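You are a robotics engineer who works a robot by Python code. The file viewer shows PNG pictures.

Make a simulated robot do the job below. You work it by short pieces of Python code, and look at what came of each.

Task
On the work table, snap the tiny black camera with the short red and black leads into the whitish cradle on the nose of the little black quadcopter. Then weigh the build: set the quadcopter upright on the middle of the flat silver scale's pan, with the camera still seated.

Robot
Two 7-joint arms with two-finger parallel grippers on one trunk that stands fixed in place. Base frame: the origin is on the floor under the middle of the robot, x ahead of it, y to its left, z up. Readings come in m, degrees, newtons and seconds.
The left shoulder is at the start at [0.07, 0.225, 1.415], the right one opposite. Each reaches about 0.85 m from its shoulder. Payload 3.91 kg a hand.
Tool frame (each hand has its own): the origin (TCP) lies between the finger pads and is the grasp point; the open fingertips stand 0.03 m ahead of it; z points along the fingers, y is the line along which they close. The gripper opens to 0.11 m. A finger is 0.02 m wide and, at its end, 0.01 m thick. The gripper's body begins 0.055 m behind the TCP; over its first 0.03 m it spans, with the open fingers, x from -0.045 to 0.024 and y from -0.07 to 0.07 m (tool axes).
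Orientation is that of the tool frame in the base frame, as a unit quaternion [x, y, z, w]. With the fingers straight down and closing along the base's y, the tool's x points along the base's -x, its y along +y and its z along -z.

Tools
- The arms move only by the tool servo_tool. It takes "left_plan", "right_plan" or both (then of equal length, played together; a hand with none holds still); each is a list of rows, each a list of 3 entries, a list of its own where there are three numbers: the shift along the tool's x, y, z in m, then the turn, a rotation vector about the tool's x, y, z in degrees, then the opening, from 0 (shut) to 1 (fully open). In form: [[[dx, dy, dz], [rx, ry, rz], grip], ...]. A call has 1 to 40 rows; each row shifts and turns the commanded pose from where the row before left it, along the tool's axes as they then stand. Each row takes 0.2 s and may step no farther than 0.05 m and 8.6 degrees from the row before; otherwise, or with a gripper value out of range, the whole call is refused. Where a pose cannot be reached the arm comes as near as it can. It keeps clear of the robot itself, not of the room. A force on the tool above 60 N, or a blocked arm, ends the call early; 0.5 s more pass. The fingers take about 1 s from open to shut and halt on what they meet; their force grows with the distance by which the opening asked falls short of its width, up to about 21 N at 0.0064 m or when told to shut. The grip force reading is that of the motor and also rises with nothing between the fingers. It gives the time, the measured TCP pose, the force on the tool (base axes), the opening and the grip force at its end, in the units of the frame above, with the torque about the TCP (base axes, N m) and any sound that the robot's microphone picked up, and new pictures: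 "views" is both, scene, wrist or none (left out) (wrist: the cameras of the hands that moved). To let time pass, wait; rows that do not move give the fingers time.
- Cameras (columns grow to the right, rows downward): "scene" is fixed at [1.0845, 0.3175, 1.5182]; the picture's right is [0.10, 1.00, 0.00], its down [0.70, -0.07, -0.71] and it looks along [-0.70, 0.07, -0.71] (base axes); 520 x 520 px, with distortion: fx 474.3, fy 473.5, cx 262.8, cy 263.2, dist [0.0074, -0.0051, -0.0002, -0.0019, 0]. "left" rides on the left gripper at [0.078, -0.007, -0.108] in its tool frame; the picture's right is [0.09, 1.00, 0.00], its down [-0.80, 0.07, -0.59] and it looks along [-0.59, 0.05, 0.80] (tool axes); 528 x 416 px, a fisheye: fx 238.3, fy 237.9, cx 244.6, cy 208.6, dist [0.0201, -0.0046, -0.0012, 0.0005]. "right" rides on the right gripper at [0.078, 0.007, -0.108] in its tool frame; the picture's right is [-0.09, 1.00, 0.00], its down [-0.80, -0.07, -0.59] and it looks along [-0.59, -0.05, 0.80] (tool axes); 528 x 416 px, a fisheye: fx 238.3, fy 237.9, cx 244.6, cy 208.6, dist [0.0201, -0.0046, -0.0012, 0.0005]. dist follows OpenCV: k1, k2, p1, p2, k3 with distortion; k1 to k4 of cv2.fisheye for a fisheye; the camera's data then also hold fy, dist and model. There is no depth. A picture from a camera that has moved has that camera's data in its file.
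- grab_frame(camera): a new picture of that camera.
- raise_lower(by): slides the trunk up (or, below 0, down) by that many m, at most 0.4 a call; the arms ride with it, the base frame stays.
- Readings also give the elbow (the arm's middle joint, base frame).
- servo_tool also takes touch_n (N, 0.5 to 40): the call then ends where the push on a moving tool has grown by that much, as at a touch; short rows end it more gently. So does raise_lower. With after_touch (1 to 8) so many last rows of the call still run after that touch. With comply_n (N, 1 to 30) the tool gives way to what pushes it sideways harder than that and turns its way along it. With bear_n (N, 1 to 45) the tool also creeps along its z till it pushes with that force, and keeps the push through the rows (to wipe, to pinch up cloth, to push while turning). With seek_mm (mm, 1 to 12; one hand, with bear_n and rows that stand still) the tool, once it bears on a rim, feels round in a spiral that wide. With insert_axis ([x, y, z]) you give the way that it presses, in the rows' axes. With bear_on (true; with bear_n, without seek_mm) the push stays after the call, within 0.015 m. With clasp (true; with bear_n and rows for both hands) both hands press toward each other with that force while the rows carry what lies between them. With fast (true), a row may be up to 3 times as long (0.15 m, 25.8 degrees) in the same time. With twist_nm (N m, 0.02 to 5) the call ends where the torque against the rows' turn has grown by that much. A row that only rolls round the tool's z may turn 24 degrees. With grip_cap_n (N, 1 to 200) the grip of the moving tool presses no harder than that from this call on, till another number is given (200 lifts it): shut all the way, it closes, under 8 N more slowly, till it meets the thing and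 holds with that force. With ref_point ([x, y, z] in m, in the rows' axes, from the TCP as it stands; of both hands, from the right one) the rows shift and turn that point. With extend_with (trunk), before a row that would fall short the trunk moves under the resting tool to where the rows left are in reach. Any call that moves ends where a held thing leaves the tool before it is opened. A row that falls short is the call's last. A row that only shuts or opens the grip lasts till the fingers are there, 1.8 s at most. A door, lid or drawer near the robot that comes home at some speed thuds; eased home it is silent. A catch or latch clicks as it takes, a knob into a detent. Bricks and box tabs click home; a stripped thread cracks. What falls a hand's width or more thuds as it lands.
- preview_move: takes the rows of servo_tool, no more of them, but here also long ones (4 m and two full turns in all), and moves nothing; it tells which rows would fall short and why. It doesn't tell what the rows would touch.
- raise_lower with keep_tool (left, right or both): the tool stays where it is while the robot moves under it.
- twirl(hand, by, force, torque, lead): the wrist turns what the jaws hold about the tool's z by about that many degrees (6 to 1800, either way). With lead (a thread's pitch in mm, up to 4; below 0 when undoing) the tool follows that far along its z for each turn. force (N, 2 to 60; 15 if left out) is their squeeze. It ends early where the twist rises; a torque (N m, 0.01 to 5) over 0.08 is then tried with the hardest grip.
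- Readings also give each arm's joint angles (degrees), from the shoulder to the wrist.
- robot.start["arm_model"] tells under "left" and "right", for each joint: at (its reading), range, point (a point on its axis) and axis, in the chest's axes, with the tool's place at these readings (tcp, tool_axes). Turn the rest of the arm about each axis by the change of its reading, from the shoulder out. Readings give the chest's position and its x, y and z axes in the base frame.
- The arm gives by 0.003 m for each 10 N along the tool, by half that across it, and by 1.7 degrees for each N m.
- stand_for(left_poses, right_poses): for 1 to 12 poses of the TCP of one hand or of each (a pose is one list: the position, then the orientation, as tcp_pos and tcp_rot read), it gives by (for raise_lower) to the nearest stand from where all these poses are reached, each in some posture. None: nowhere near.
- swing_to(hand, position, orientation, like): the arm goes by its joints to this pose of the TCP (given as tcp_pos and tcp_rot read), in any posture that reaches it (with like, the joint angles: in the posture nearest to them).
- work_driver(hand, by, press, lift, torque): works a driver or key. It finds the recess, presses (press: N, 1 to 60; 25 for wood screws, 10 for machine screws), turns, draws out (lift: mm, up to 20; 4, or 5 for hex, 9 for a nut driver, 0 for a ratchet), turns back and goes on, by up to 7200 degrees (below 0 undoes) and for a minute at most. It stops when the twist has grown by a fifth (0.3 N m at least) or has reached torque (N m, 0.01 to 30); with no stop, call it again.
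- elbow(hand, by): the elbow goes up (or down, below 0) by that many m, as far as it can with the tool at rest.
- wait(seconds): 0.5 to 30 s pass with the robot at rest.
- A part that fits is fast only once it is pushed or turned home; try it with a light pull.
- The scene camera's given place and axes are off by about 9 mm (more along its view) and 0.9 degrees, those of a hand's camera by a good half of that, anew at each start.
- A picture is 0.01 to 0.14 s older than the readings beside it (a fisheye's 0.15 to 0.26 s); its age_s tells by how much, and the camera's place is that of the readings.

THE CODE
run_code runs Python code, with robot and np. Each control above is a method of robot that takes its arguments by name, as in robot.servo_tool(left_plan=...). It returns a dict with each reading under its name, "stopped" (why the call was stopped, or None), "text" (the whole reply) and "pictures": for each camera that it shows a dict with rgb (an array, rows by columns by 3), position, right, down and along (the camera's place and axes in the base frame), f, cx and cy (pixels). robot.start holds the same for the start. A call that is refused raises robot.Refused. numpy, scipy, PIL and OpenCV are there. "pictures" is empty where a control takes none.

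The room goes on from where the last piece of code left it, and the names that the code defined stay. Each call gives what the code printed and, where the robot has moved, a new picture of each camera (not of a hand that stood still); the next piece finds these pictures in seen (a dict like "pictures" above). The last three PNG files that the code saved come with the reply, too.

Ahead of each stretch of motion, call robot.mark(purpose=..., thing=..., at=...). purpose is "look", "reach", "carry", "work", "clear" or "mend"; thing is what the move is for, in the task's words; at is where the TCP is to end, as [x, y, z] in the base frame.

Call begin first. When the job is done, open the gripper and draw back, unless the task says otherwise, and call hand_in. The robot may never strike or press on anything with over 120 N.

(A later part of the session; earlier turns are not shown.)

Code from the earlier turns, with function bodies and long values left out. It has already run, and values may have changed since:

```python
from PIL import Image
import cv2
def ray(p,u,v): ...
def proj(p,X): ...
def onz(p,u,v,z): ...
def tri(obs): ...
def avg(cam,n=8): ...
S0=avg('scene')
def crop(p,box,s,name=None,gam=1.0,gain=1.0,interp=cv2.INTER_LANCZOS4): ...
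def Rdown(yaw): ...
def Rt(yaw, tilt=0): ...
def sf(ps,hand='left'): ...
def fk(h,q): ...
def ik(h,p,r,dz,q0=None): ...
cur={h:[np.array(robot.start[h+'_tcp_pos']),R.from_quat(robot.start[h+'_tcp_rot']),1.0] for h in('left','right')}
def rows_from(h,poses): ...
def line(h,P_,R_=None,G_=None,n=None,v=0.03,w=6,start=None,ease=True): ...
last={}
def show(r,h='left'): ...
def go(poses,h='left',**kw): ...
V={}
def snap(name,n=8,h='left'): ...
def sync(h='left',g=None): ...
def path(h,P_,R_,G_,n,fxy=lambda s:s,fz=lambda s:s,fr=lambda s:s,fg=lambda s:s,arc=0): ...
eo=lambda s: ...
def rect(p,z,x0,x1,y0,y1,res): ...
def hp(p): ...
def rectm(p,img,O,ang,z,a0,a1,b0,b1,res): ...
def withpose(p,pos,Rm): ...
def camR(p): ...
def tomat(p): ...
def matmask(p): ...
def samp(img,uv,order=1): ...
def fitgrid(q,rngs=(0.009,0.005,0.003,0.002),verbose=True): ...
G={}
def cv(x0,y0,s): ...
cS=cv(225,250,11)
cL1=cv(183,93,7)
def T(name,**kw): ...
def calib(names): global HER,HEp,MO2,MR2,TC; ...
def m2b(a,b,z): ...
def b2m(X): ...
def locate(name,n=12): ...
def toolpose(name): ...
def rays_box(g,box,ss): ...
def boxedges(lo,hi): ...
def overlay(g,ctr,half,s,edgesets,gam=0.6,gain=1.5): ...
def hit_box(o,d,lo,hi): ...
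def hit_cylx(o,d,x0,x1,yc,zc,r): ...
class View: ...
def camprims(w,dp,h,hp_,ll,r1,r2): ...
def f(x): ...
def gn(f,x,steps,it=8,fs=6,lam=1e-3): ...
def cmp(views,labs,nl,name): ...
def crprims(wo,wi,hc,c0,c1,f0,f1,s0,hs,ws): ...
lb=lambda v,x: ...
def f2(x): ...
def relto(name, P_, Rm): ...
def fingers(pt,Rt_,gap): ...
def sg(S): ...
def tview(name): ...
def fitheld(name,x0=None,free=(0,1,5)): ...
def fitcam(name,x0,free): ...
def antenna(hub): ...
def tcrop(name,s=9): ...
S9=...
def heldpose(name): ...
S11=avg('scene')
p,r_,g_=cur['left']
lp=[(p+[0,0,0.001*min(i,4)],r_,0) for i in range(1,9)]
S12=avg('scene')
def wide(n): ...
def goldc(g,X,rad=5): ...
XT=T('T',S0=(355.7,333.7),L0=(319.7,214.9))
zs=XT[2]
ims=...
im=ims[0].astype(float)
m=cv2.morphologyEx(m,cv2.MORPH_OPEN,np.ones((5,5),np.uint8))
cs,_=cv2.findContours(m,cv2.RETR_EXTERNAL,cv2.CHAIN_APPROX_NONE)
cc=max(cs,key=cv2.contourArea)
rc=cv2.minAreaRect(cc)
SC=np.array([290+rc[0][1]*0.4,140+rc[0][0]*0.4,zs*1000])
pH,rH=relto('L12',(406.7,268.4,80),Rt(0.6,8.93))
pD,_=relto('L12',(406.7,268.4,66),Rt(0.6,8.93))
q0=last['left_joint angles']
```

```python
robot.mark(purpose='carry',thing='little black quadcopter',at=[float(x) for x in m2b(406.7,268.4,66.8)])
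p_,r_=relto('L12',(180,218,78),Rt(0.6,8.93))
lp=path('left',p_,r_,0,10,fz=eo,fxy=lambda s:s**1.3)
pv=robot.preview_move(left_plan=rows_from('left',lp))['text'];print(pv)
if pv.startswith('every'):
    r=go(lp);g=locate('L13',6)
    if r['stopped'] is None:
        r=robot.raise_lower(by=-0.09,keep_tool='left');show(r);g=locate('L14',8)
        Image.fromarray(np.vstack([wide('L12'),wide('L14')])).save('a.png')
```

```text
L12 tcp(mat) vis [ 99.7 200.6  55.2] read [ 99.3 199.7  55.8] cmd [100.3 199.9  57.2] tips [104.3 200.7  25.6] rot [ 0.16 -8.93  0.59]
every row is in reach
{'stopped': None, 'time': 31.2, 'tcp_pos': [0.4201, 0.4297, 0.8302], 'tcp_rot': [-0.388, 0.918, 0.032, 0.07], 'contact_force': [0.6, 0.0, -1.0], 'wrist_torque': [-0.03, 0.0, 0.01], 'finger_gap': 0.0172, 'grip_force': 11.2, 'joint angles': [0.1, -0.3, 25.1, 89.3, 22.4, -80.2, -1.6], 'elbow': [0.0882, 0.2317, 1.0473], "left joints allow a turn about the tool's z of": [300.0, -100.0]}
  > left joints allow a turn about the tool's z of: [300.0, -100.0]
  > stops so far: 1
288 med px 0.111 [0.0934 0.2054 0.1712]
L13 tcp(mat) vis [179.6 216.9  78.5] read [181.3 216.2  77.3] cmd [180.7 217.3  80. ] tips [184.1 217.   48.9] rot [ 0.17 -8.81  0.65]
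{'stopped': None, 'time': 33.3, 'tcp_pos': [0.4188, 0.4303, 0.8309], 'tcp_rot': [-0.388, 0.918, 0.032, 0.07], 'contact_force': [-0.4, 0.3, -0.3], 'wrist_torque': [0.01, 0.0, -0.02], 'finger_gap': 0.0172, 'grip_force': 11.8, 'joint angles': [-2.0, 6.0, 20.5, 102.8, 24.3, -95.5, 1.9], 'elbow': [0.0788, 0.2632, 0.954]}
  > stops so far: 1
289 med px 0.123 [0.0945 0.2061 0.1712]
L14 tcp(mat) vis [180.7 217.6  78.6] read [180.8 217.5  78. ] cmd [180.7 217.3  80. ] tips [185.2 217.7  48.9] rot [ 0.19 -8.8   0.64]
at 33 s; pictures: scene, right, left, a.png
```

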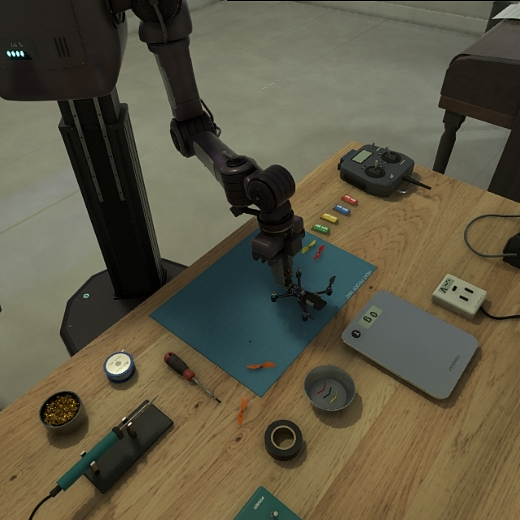

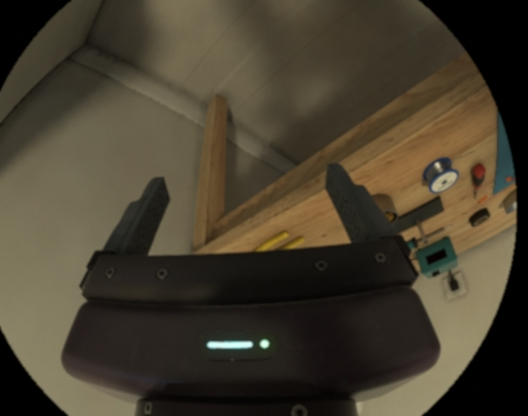

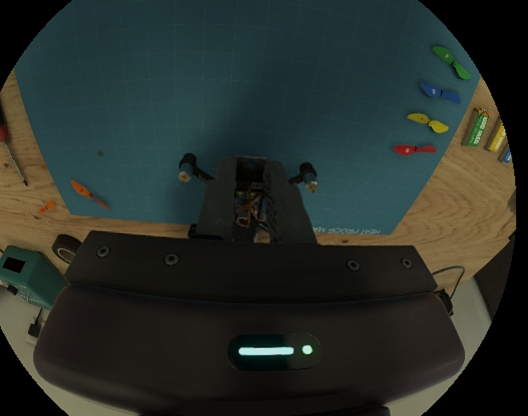

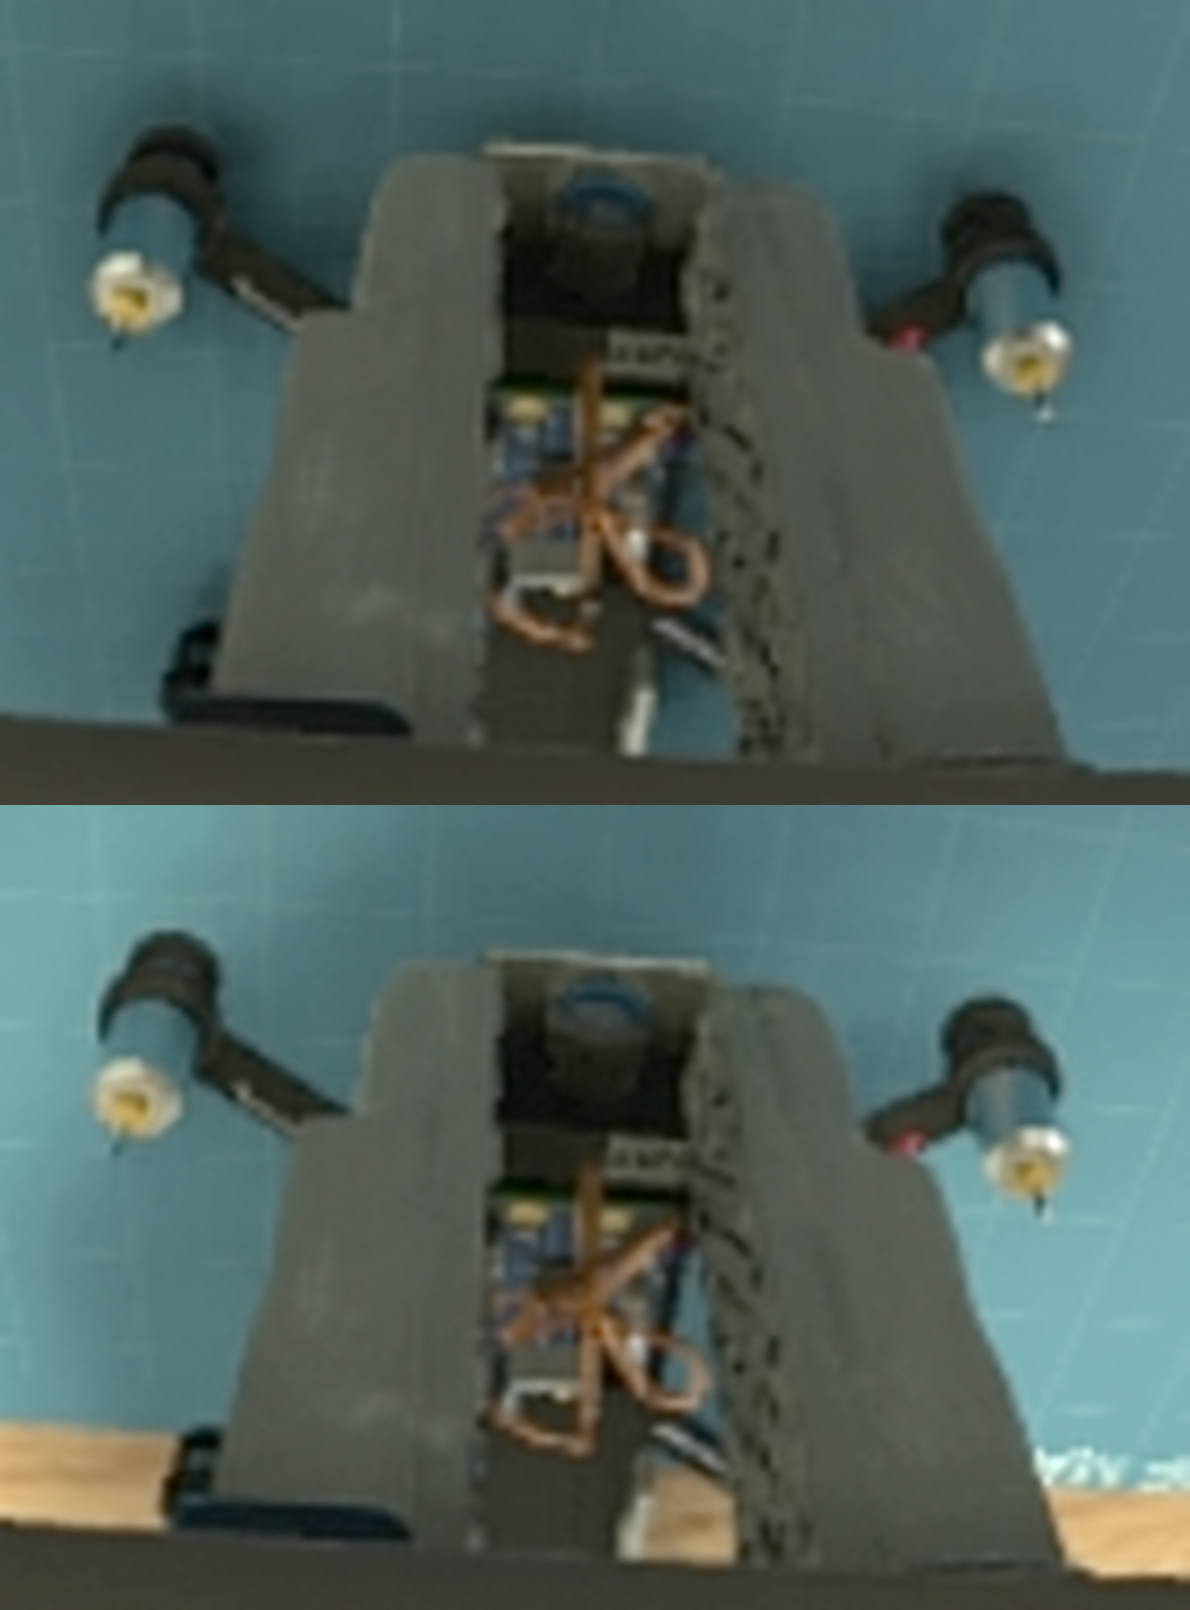

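```python
robot.mark(purpose='carry',thing='little black quadcopter',at=[float(x) for x in m2b(405.7,268.4,66.8)])
p,r0,_=cur['left'];p_,r_=relto('L14',(405.7,268.4,73),Rt(0.6,9.1))
lp=path('left',p_,r_,0,16,fz=lambda s:s**5,arc=0.008);lp+=[lp[-1]]
pv=robot.preview_move(left_plan=rows_from('left',lp))['text'];print(pv)
if pv.startswith('every'):
    r=go(lp);g=locate('L15',12);S15=avg('scene')
    crop(S15,(310,230,500,410),5,'a.png',0.7,1.2)
    crop(V['L15'],(90,40,430,260),3.5,'b.png',0.8,1.3)
```

```text
L14 tcp(mat) vis [180.7 217.6  78.6] read [180.8 217.5  78. ] cmd [180.7 217.3  80. ] tips [185.2 217.7  48.9] rot [ 0.19 -8.8   0.64]
every row is in reach
{'stopped': None, 'time': 37.1, 'tcp_pos': [0.543, 0.627, 0.8237], 'tcp_rot': [-0.388, 0.918, 0.028, 0.073], 'contact_force': [0.1, 0.3, -0.9], 'wrist_torque': [0.01, 0.02, -0.01], 'finger_gap': 0.0172, 'grip_force': 12.1, 'joint angles': [39.6, 26.3, 30.8, 39.3, 11.1, -76.2, -4.8], 'elbow': [0.2527, 0.3652, 1.064], "left joints allow a turn about the tool's z of": [230.0, -220.0]}
  > left joints allow a turn about the tool's z of: [230.0, -220.0]
  > stops so far: 1
Traceback (most recent call last):
  File "code33", line 7, in <module>
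    r=go(lp);g=locate('L15',12);S15=avg('scene')
               ~~~~~~^^^^^^^^^^
  File "code17", line 7, in locate
    G[name]=fitgrid(q,rngs=(0.005,0.003,0.002,0.002));toolpose(name);return G[name]
            ~~~~~~~^^^^^^^^^^^^^^^^^^^^^^^^^^^^^^^^^^
  File "code14", line 29, in fitgrid
    dist=np.linalg.norm(D,axis=1)
numpy.exceptions.AxisError: axis 1 is out of bounds for array of dimension 1
at 37 s; pictures: scene, left
```

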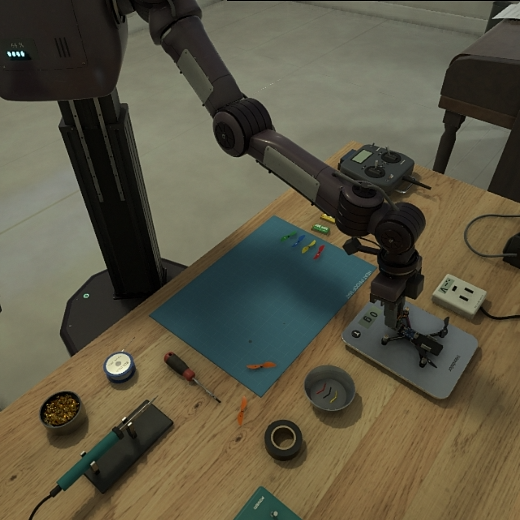

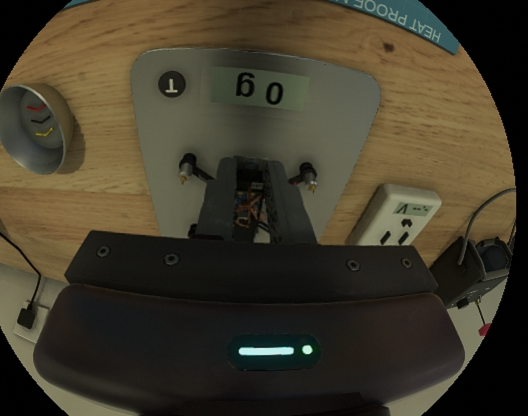

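```python
def nomview(name):
    p=V[name];G[name]=withpose(p,MR2.inv().apply(p['tcp']+p['rot'].apply(HEp)-MO2),(MR2.inv()*p['rot']*HER).as_matrix());toolpose(name)
nomview('L15');T('T',S0=(355.7,333.7),L15=(172,84))
p,r_,_=cur['left']
robot.mark(purpose='carry',thing='little black quadcopter',at=[float(x) for x in m2b(406.5,268.4,66.8)])
lp=[(p+[0,0,-0.001*d],r_,0) for d in (1.2,2.4,3.2,3.9,4.5,5.1,5.7,6.3,6.9,7.5,8.1)]
r=go(lp,touch_n=1.5);snap('L16');nomview('L16');S16=avg('scene')
crop(S16,(330,270,500,410),6,'a.png',0.7,1.2)
Image.fromarray(np.vstack([wide('L15'),wide('L16')])).save('b.png')
```

```text
L15 tcp(mat) vis [407.9 267.9  71. ] read [407.9 267.9  71. ] cmd [405.7 268.1  74.4] tips [412.6 267.7  41.3] rot [-0.36 -9.03  0.63]
T [364.9 214.2  16.7] [[-0.0, -0.0], [0.0, 0.0]]
{'stopped': "stopped in row 7 (left hand): the force on the tool changed by as much as was asked; the commanded pose now lies on the row's line, as far along as the tool got", 'time': 39.0, 'tcp_pos': [0.5412, 0.6268, 0.8194], 'tcp_rot': [-0.389, 0.918, 0.029, 0.072], 'contact_force': [0.0, -0.5, 0.2], 'wrist_torque': [0.0, -0.04, 0.0], 'finger_gap': 0.0172, 'grip_force': 12.2, 'joint angles': [39.9, 26.5, 30.7, 38.2, 10.9, -75.5, -4.7], 'elbow': [0.2498, 0.3689, 1.0636], "left joints allow a turn about the tool's z of": [230.0, -220.0]}
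  > left joints allow a turn about the tool's z of: [230.0, -220.0]
  > stops so far: 1
  > stopped in row 7 (left hand): the force on the tool changed by as much as was asked; the commanded pose now lies on the row's line, as far along as the tool got
L16 tcp(mat) vis [406.5 269.   66.7] read [406.5 269.   66.7] cmd [405.7 268.1  66.3] tips [411.2 268.9  37. ] rot [-0.22 -8.96  0.72]
at 39 s; pictures: scene, left, a.png, b.png
```

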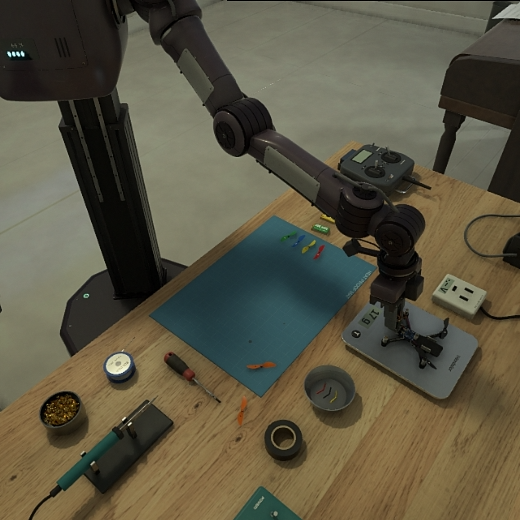

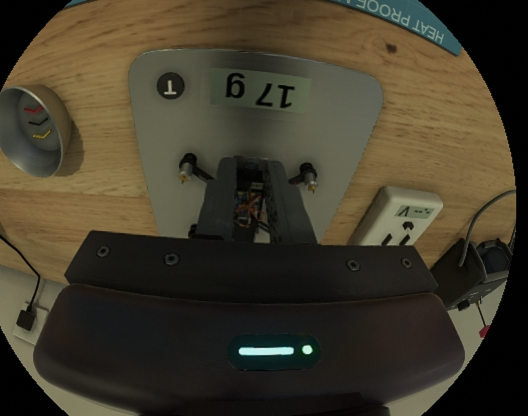

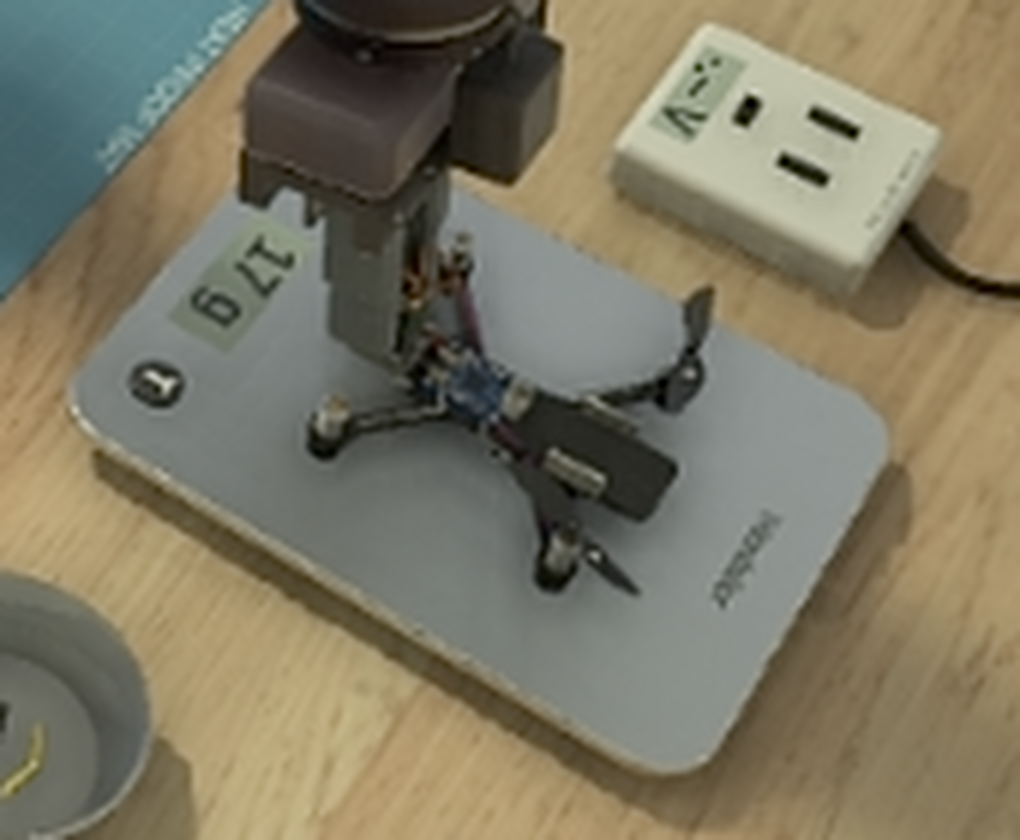

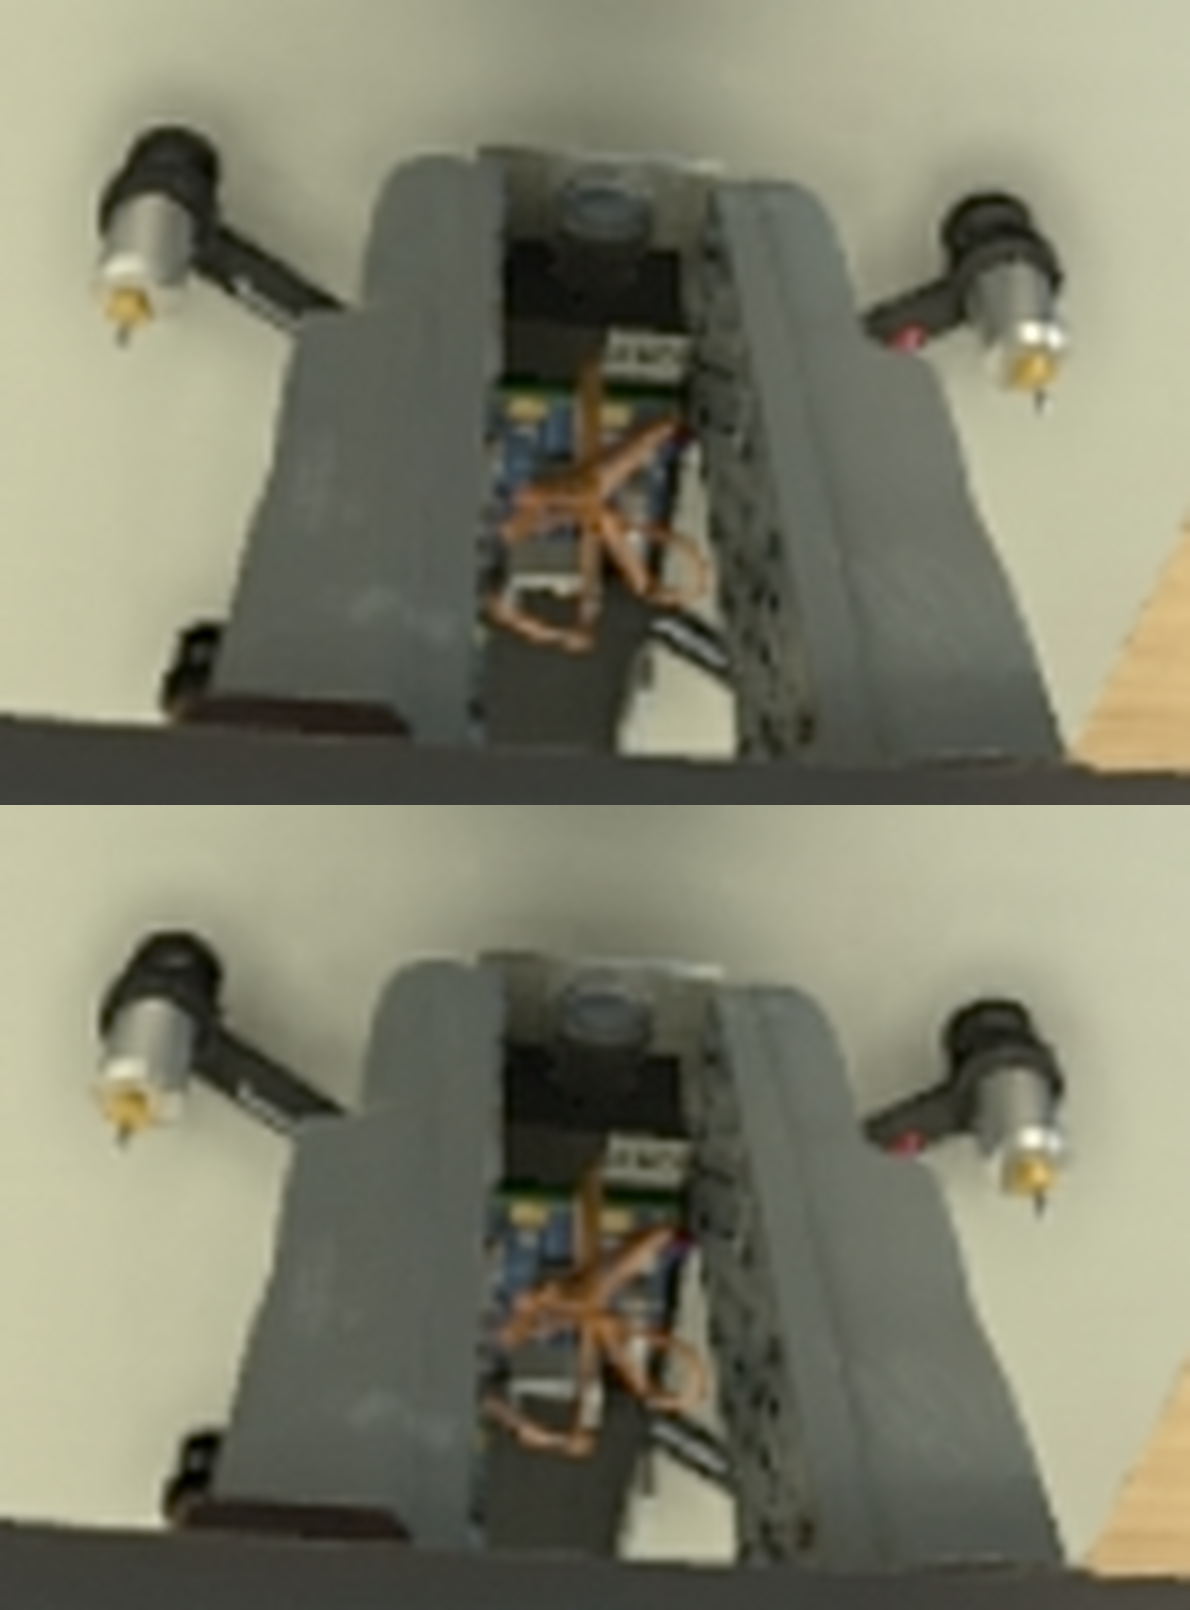

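```python
sync('left',0)
p,r0,_=cur['left'];go_=0.036/0.11
tgt=m2b(362,266,160)
robot.mark(purpose='clear',thing='little black quadcopter',at=[float(x) for x in tgt])
r=go([(p,r0,go_)])
if r['left_finger_gap']>0.03:
    lp=path('left',tgt,Rt(46,22),0.6,10,fr=lambda s:s**1.5,fg=lambda s:max(0,(s-0.4)/0.6))
    pv=robot.preview_move(left_plan=rows_from('left',lp))['text'];print(pv)
    if pv.startswith('every'):
        r=go(lp);r=robot.wait(seconds=1.5);show(r);snap('L17');nomview('L17');S17=avg('scene')
        crop(S17,(330,270,500,410),6,'a.png',0.7,1.2)
        u,v=proj(G['L17'],[0.43,0.268,0.03])[0];crop(V['L17'],(u-85,v-75,u+85,v+70),6,'b.png',0.7,1.3)
        Image.fromarray(np.hstack([crop(S,(0,130,520,520),1.5,None,0.8,1.1) for S in (S0,S17)])).save('c.png')
```

```text
{'stopped': None, 'time': 40.4, 'tcp_pos': [0.5424, 0.6247, 0.8208], 'tcp_rot': [-0.389, 0.918, 0.029, 0.071], 'contact_force': [-0.1, -0.6, 0.1], 'mean force': [-0.25, -0.05, 0.07], 'wrist_torque': [0.01, 0.0, -0.02], 'finger_gap': 0.0365, 'grip_force': 0.0, 'joint angles': [39.6, 26.2, 30.8, 38.8, 11.0, -75.8, -4.7], 'elbow': [0.2507, 0.3627, 1.0596], "left joints allow a turn about the tool's z of": [230.0, -220.0]}
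  > left joints allow a turn about the tool's z of: [230.0, -220.0]
  > stops so far: 1
every row is in reach
{'stopped': None, 'time': 43.4, 'tcp_pos': [0.5125, 0.5906, 0.9138], 'tcp_rot': [-0.387, 0.902, 0.075, 0.179], 'contact_force': [0.4, -0.3, 0.4], 'wrist_torque': [-0.06, 0.01, 0.03], 'finger_gap': 0.0658, 'grip_force': 0.0, 'joint angles': [20.9, 17.5, 31.3, 81.5, 16.9, -86.1, -5.4], 'elbow': [0.1848, 0.3261, 1.0003], "left joints allow a turn about the tool's z of": [290.0, -330.0]}
  > left joints allow a turn about the tool's z of: [290.0, -330.0]
  > stops so far: 1
{'stopped': None, 'time': 44.9, 'tcp_pos': [0.5125, 0.5905, 0.9139], 'tcp_rot': [-0.387, 0.902, 0.075, 0.179], 'contact_force': [0.6, -0.3, -0.1], 'mean force': [0.17, -0.03, -0.02], 'wrist_torque': [0.0, 0.01, 0.0], 'finger_gap': 0.0658, 'grip_force': 0.1, 'joint angles': [20.9, 17.5, 31.3, 81.5, 16.9, -86.1, -5.4], 'elbow': [0.1848, 0.3261, 1.0003]}
  > stops so far: 1
L17 tcp(mat) vis [360.4 263.9 161.1] read [360.4 263.9 161.1] cmd [362. 266. 160.] tips [371.9 264.  133.4] rot [ -0.26 -22.43   1.28]
at 45 s; pictures: scene, left, a.png, b.png, c.png
```

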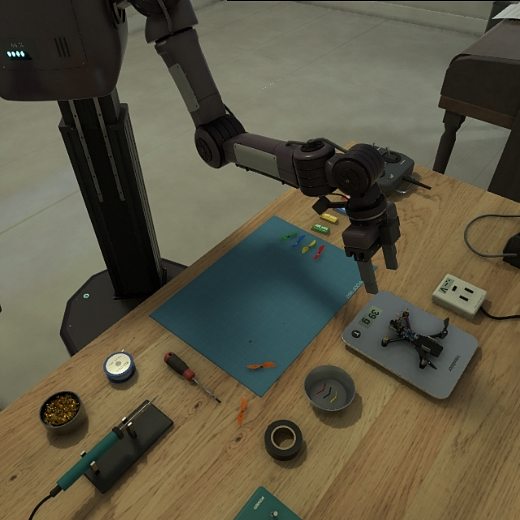

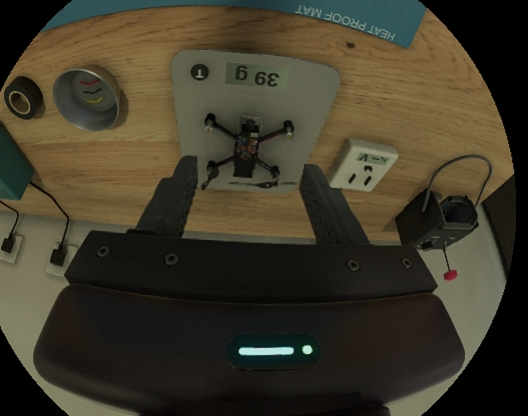

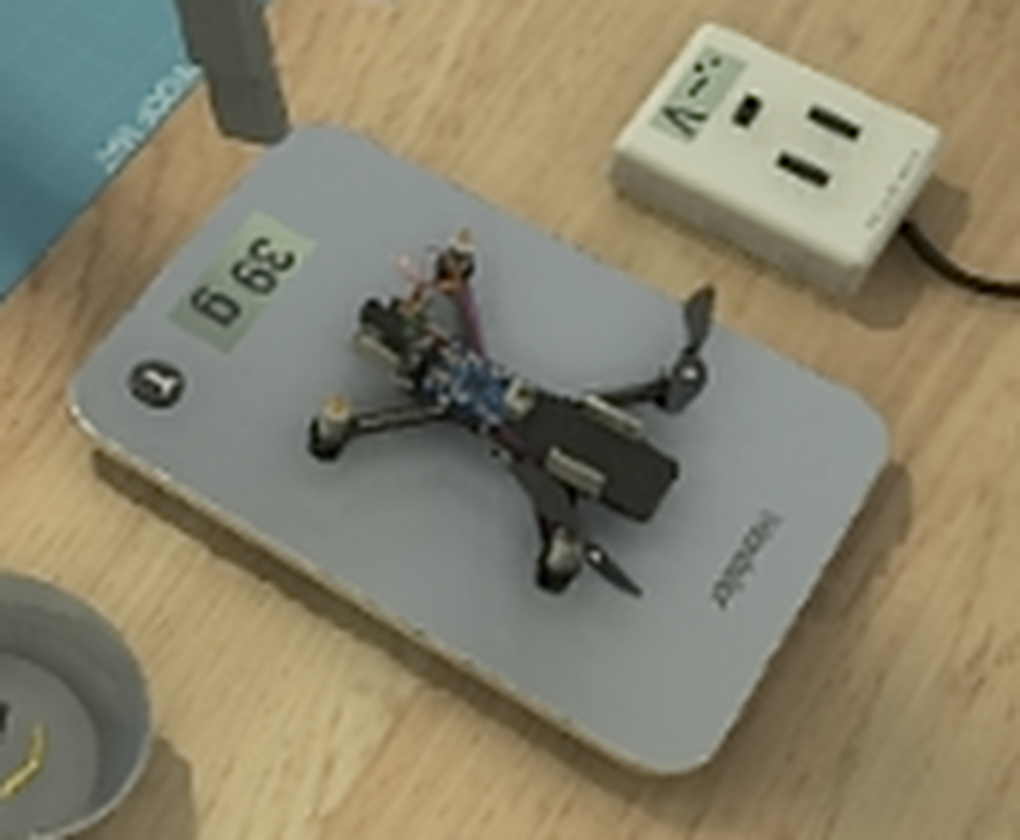

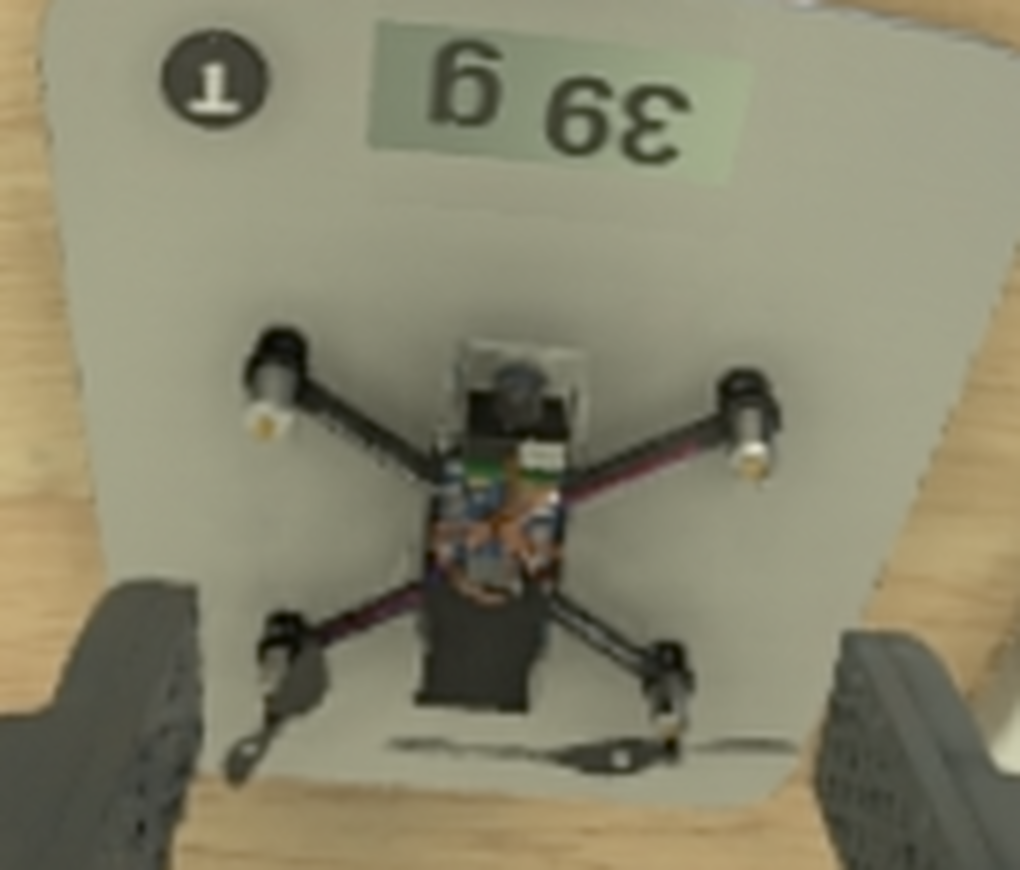

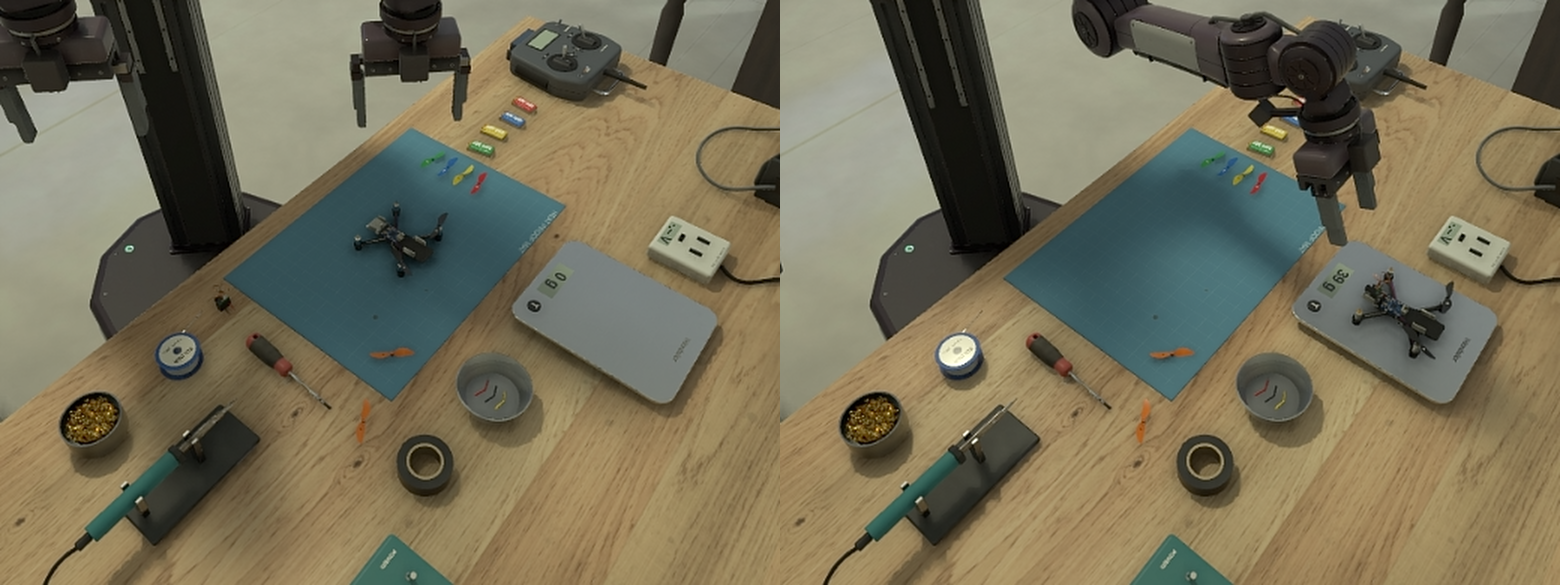

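```python
k=cv(330,270,6)
F=np.array([onz(G['S0'],*k(*uv),0.019)*1000 for uv in [(325,443),(452,270),(678,393),(553,575)]])
print(F.round(1),F.mean(0)-SC)
```

```text
[[419.2 226.2  19. ]
 [418.1 315.4  19. ]
 [498.5 314.8  19. ]
 [497.4 226.2  19. ]] [7.31392431 2.2673172  2.82322485]
at 45 s; pictures: none, as the robot has not moved
```

Request:
hand_in()

```text
Handed in.
```

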